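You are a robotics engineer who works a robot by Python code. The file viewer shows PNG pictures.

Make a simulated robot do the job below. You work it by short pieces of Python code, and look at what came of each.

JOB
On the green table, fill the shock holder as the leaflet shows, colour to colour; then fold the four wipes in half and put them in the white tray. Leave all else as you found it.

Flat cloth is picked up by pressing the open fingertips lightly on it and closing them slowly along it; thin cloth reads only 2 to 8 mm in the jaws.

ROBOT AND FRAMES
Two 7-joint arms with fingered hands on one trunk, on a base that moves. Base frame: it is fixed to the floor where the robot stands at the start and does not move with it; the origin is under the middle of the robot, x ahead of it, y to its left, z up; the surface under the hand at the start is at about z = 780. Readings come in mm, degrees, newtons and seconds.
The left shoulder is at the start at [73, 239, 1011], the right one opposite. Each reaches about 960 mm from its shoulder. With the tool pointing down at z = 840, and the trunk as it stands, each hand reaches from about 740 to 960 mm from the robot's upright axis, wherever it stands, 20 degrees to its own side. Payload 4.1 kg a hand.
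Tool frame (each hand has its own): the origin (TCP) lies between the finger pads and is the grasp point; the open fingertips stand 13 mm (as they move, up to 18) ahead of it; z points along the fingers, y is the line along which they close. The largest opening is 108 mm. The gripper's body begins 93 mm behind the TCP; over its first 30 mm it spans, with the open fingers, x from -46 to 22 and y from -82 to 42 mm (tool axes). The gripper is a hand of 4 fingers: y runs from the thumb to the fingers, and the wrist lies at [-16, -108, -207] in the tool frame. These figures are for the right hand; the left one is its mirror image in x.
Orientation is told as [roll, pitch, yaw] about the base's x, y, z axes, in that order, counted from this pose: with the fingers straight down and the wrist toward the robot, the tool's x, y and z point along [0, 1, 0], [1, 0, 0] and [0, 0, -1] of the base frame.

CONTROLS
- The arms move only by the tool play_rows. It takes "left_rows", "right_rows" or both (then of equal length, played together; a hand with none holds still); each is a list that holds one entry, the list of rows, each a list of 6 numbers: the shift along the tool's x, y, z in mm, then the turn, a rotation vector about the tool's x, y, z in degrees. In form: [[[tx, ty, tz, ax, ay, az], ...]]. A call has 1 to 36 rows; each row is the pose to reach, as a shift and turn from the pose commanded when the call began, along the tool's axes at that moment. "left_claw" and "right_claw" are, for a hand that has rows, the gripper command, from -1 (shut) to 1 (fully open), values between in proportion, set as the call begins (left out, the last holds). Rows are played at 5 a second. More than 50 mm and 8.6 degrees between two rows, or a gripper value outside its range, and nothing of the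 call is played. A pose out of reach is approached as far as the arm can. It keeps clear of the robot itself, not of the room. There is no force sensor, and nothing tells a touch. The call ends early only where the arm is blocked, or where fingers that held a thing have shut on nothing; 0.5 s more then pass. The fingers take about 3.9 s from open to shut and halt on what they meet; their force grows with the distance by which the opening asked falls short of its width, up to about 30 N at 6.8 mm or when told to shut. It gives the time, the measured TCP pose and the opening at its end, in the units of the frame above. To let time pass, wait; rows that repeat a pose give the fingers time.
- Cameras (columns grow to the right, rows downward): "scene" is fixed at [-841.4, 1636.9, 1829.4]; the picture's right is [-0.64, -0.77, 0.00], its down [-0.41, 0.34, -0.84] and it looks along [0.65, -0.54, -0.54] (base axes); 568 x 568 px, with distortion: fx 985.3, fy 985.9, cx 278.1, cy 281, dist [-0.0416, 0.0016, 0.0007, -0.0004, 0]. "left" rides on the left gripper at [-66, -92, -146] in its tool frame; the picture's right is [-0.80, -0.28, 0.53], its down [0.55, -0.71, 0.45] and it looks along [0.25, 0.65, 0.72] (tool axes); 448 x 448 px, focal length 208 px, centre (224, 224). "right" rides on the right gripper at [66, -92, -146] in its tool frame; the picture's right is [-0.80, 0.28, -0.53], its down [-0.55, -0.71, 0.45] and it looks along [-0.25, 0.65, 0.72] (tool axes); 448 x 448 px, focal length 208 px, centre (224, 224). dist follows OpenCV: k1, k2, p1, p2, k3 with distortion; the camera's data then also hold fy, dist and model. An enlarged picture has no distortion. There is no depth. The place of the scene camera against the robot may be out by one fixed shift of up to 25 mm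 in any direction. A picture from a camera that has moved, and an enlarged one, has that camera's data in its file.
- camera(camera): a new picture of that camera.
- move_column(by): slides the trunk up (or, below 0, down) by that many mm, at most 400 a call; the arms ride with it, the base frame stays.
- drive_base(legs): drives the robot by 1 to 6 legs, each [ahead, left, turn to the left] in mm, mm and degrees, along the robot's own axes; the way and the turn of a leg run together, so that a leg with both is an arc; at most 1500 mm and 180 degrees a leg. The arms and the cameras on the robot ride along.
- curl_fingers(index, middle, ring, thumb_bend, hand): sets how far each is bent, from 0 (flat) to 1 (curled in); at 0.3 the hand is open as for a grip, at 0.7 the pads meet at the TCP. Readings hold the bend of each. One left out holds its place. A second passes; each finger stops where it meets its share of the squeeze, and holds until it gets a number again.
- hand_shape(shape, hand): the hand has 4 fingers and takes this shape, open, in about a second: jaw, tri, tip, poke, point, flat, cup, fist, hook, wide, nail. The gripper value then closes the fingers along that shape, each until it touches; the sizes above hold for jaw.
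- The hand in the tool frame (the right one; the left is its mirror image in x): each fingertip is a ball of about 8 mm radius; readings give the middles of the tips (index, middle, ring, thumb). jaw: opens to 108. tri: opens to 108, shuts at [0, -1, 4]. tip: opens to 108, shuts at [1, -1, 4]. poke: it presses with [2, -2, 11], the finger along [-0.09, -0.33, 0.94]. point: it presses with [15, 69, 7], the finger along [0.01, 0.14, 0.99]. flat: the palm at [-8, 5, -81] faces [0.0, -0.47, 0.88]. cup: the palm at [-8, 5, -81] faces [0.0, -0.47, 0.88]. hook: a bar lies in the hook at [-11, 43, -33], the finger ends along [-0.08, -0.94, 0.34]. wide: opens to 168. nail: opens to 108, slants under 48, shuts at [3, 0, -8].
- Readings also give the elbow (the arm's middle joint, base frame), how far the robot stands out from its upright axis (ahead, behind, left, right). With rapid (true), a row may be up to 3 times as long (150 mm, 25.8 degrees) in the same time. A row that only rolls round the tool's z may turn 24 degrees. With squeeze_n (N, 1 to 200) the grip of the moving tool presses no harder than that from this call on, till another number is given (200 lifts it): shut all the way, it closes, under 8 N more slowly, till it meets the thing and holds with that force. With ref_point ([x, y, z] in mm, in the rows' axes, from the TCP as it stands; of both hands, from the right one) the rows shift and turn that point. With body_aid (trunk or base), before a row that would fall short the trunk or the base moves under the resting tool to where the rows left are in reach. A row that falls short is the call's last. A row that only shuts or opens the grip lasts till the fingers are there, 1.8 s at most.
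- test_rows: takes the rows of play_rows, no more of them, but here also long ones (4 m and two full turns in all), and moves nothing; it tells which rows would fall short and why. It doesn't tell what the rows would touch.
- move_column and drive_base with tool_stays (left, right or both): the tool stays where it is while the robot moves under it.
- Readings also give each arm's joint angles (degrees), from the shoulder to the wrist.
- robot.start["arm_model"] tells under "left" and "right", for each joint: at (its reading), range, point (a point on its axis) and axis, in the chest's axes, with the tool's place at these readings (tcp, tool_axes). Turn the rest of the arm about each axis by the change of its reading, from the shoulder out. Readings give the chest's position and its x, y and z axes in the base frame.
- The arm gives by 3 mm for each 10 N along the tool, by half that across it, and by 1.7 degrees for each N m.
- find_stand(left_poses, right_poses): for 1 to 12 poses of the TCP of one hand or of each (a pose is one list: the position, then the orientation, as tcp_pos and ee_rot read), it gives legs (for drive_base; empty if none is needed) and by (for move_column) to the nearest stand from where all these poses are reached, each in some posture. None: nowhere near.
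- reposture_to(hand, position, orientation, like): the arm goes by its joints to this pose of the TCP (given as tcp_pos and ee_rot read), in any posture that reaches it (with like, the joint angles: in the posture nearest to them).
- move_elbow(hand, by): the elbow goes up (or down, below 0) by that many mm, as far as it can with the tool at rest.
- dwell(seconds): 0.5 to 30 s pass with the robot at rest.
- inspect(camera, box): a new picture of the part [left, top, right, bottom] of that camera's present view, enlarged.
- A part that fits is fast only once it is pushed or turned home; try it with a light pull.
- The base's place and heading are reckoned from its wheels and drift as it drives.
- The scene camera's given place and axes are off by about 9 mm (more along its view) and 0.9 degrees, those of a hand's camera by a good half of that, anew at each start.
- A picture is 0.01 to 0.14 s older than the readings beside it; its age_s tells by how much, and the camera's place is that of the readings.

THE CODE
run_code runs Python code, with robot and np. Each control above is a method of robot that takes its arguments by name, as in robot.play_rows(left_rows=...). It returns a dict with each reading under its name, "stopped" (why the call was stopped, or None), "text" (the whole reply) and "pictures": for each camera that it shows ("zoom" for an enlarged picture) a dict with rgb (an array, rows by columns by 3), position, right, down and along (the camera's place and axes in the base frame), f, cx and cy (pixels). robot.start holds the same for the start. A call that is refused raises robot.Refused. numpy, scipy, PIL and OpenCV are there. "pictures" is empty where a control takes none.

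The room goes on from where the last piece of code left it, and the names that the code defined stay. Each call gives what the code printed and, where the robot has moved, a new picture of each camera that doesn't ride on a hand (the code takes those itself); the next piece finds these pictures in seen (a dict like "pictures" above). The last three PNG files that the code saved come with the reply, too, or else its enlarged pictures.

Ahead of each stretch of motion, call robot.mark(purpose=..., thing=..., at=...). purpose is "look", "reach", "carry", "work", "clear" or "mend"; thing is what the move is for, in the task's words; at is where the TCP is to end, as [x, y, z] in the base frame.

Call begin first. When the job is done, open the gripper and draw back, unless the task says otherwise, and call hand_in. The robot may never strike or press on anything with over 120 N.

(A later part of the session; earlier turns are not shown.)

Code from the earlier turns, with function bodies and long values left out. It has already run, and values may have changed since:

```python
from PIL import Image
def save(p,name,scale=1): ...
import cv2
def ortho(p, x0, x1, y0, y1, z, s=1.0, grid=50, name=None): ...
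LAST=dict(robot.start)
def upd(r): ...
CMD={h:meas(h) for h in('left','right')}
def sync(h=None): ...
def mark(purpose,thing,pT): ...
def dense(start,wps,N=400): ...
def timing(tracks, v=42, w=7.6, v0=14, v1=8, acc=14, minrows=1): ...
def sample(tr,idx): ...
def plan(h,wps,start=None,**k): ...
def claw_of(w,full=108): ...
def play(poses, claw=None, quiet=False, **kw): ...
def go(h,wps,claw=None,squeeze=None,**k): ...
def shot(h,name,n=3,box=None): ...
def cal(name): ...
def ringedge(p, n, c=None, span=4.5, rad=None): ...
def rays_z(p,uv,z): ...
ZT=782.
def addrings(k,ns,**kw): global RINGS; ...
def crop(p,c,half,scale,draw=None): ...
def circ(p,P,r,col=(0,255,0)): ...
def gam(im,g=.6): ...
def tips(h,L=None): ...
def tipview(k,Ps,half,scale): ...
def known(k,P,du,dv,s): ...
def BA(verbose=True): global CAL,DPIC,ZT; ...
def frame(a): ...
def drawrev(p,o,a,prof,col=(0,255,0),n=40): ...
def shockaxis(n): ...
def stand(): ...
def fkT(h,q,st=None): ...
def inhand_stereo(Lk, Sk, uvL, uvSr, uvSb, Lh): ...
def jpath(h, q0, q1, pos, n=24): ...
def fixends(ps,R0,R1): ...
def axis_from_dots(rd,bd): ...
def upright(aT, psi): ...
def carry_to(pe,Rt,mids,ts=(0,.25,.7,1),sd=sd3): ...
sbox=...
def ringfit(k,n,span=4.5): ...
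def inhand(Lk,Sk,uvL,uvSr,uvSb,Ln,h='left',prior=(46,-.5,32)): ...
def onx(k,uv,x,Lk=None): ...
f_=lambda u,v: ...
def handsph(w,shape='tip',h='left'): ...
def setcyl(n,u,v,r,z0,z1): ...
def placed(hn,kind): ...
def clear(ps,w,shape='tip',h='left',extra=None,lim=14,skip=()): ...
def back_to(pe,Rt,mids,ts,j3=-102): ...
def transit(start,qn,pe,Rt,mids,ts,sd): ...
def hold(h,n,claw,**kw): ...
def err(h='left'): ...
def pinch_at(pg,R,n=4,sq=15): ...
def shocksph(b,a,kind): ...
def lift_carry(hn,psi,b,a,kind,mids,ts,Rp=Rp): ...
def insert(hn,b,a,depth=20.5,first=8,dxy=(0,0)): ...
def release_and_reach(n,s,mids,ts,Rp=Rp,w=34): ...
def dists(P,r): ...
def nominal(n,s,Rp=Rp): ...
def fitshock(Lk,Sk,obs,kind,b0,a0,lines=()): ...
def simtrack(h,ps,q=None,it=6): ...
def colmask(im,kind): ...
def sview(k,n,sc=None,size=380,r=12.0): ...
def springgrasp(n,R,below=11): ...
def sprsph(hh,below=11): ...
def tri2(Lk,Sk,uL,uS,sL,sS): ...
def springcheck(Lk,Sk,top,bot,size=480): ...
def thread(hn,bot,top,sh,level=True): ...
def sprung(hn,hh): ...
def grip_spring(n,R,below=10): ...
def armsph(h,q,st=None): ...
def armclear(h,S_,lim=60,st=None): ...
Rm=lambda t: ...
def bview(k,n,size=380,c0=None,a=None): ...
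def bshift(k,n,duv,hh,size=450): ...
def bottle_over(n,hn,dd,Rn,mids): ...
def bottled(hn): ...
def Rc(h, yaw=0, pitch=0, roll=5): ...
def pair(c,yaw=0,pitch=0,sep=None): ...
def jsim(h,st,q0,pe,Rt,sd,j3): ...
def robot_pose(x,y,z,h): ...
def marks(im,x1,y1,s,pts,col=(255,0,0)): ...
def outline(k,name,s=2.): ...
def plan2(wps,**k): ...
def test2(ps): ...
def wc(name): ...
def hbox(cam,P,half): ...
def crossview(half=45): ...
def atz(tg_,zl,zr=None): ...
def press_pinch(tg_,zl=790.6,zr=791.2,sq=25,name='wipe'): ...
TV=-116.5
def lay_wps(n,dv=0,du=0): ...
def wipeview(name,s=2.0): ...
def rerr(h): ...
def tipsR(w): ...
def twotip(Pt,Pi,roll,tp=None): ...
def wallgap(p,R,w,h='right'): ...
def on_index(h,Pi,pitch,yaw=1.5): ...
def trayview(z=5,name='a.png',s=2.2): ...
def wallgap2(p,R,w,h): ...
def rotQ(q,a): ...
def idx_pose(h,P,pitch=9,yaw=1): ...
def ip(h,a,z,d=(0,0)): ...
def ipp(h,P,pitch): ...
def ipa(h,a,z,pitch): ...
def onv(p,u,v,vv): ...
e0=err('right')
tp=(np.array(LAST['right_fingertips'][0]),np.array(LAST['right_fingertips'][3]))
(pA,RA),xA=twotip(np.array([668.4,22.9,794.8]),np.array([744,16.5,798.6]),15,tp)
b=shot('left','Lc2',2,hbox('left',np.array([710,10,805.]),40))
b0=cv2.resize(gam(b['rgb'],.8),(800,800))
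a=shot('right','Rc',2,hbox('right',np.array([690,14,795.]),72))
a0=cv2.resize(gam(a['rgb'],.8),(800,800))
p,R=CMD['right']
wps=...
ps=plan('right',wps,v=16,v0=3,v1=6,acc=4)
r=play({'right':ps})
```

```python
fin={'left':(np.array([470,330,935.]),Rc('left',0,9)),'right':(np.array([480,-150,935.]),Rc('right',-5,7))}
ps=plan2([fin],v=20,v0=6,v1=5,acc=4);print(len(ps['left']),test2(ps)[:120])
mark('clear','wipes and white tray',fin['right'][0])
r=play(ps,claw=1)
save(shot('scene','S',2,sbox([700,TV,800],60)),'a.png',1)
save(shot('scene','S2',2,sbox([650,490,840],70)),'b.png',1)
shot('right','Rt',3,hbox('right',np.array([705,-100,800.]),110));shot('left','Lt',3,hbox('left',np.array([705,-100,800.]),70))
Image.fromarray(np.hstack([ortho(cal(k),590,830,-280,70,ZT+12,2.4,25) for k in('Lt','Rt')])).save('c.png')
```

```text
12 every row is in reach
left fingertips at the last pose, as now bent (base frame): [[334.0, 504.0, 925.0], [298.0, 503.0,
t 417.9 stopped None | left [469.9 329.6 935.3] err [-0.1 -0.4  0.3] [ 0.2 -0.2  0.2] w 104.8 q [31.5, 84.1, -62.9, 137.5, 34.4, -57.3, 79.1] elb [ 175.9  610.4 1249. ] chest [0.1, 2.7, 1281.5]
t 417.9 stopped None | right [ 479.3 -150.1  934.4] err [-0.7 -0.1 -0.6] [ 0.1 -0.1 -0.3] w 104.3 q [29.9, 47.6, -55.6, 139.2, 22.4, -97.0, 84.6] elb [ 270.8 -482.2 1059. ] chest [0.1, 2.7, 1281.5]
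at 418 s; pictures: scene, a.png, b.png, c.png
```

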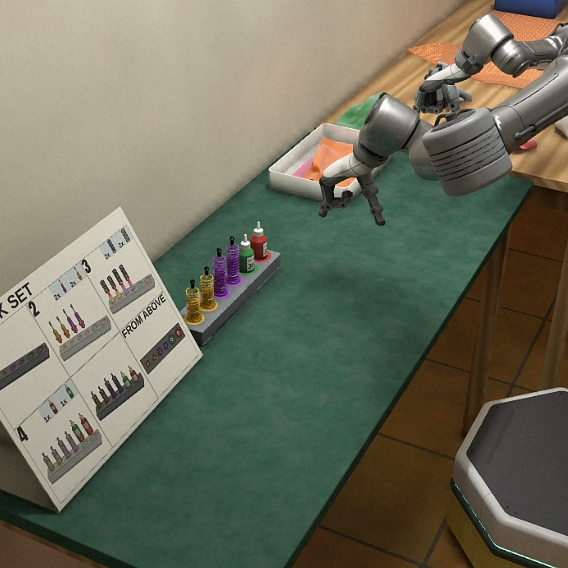

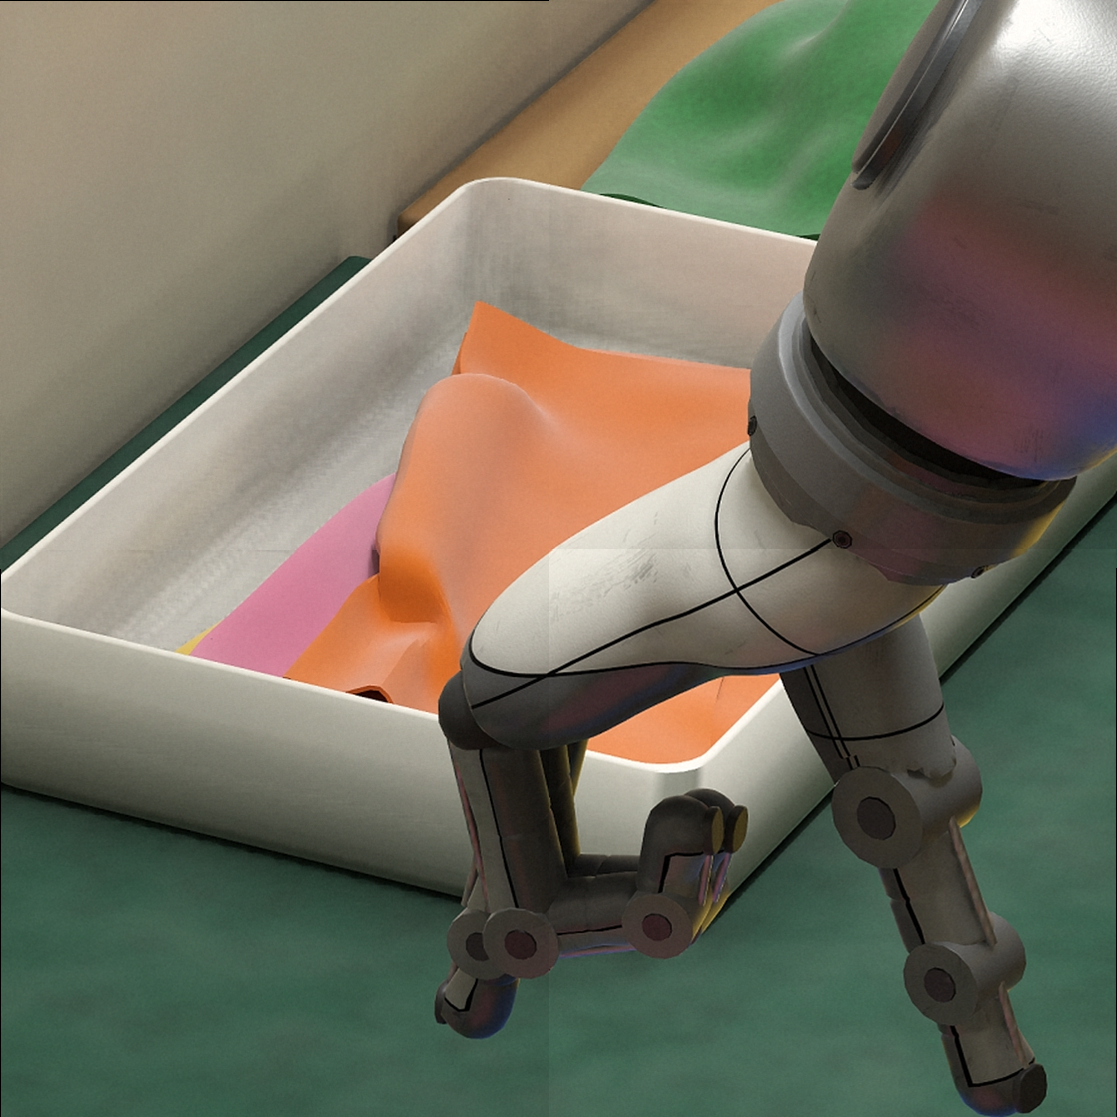

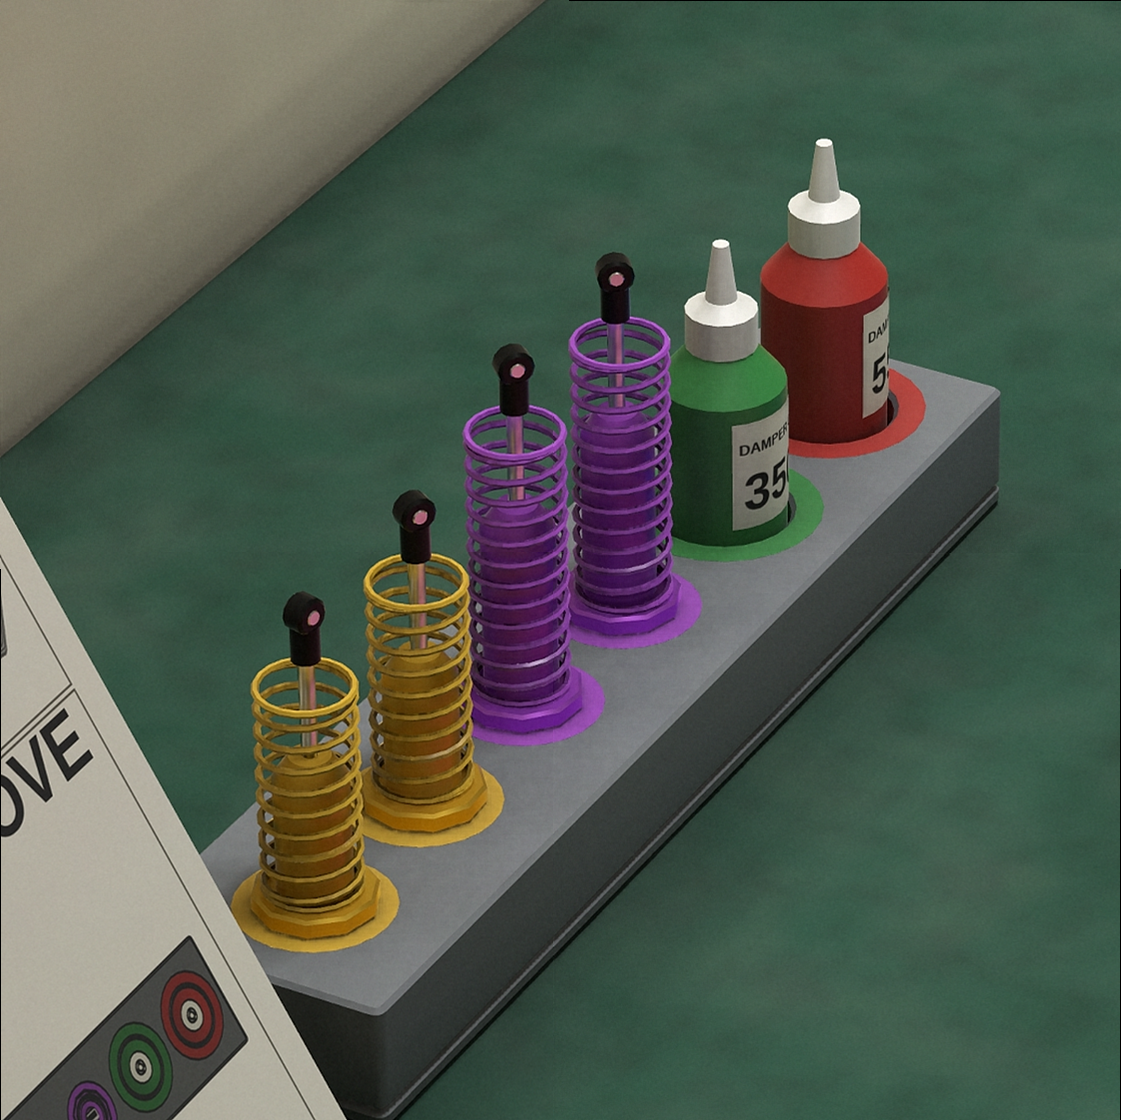

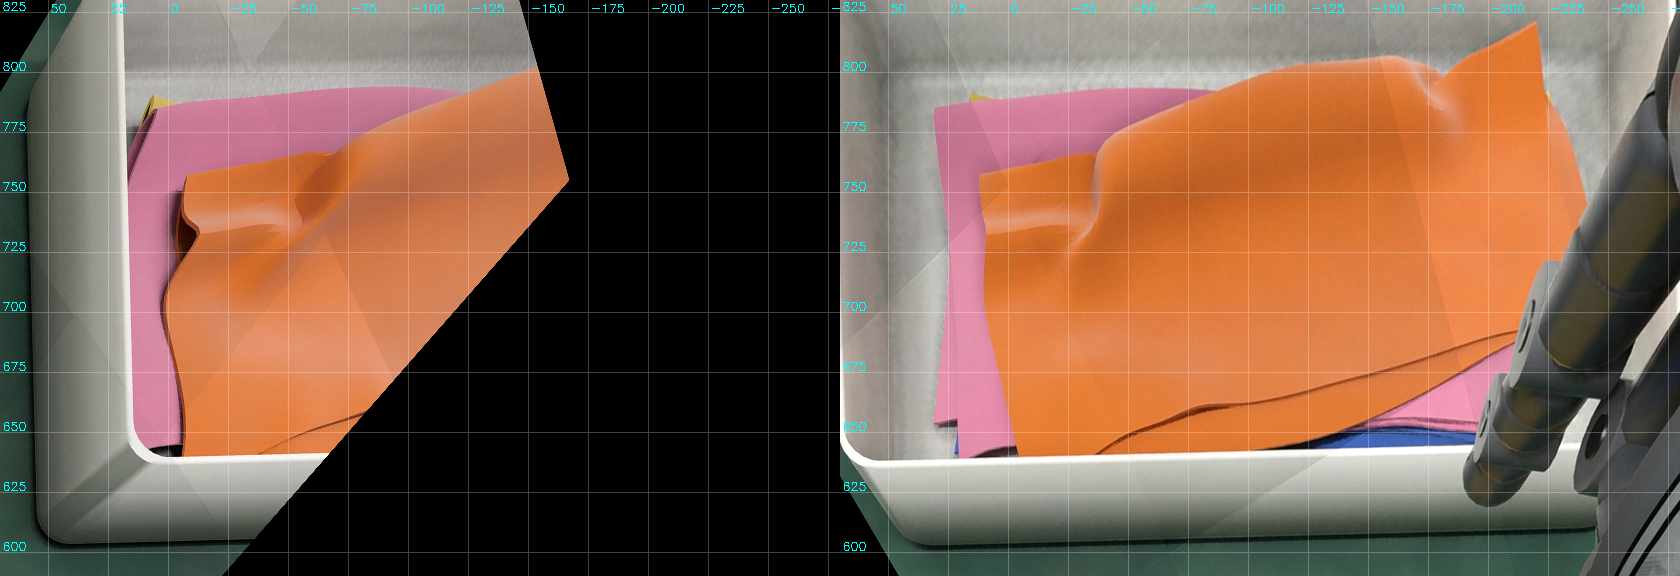

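Request:
hand_in()

```text
Handed in.
```

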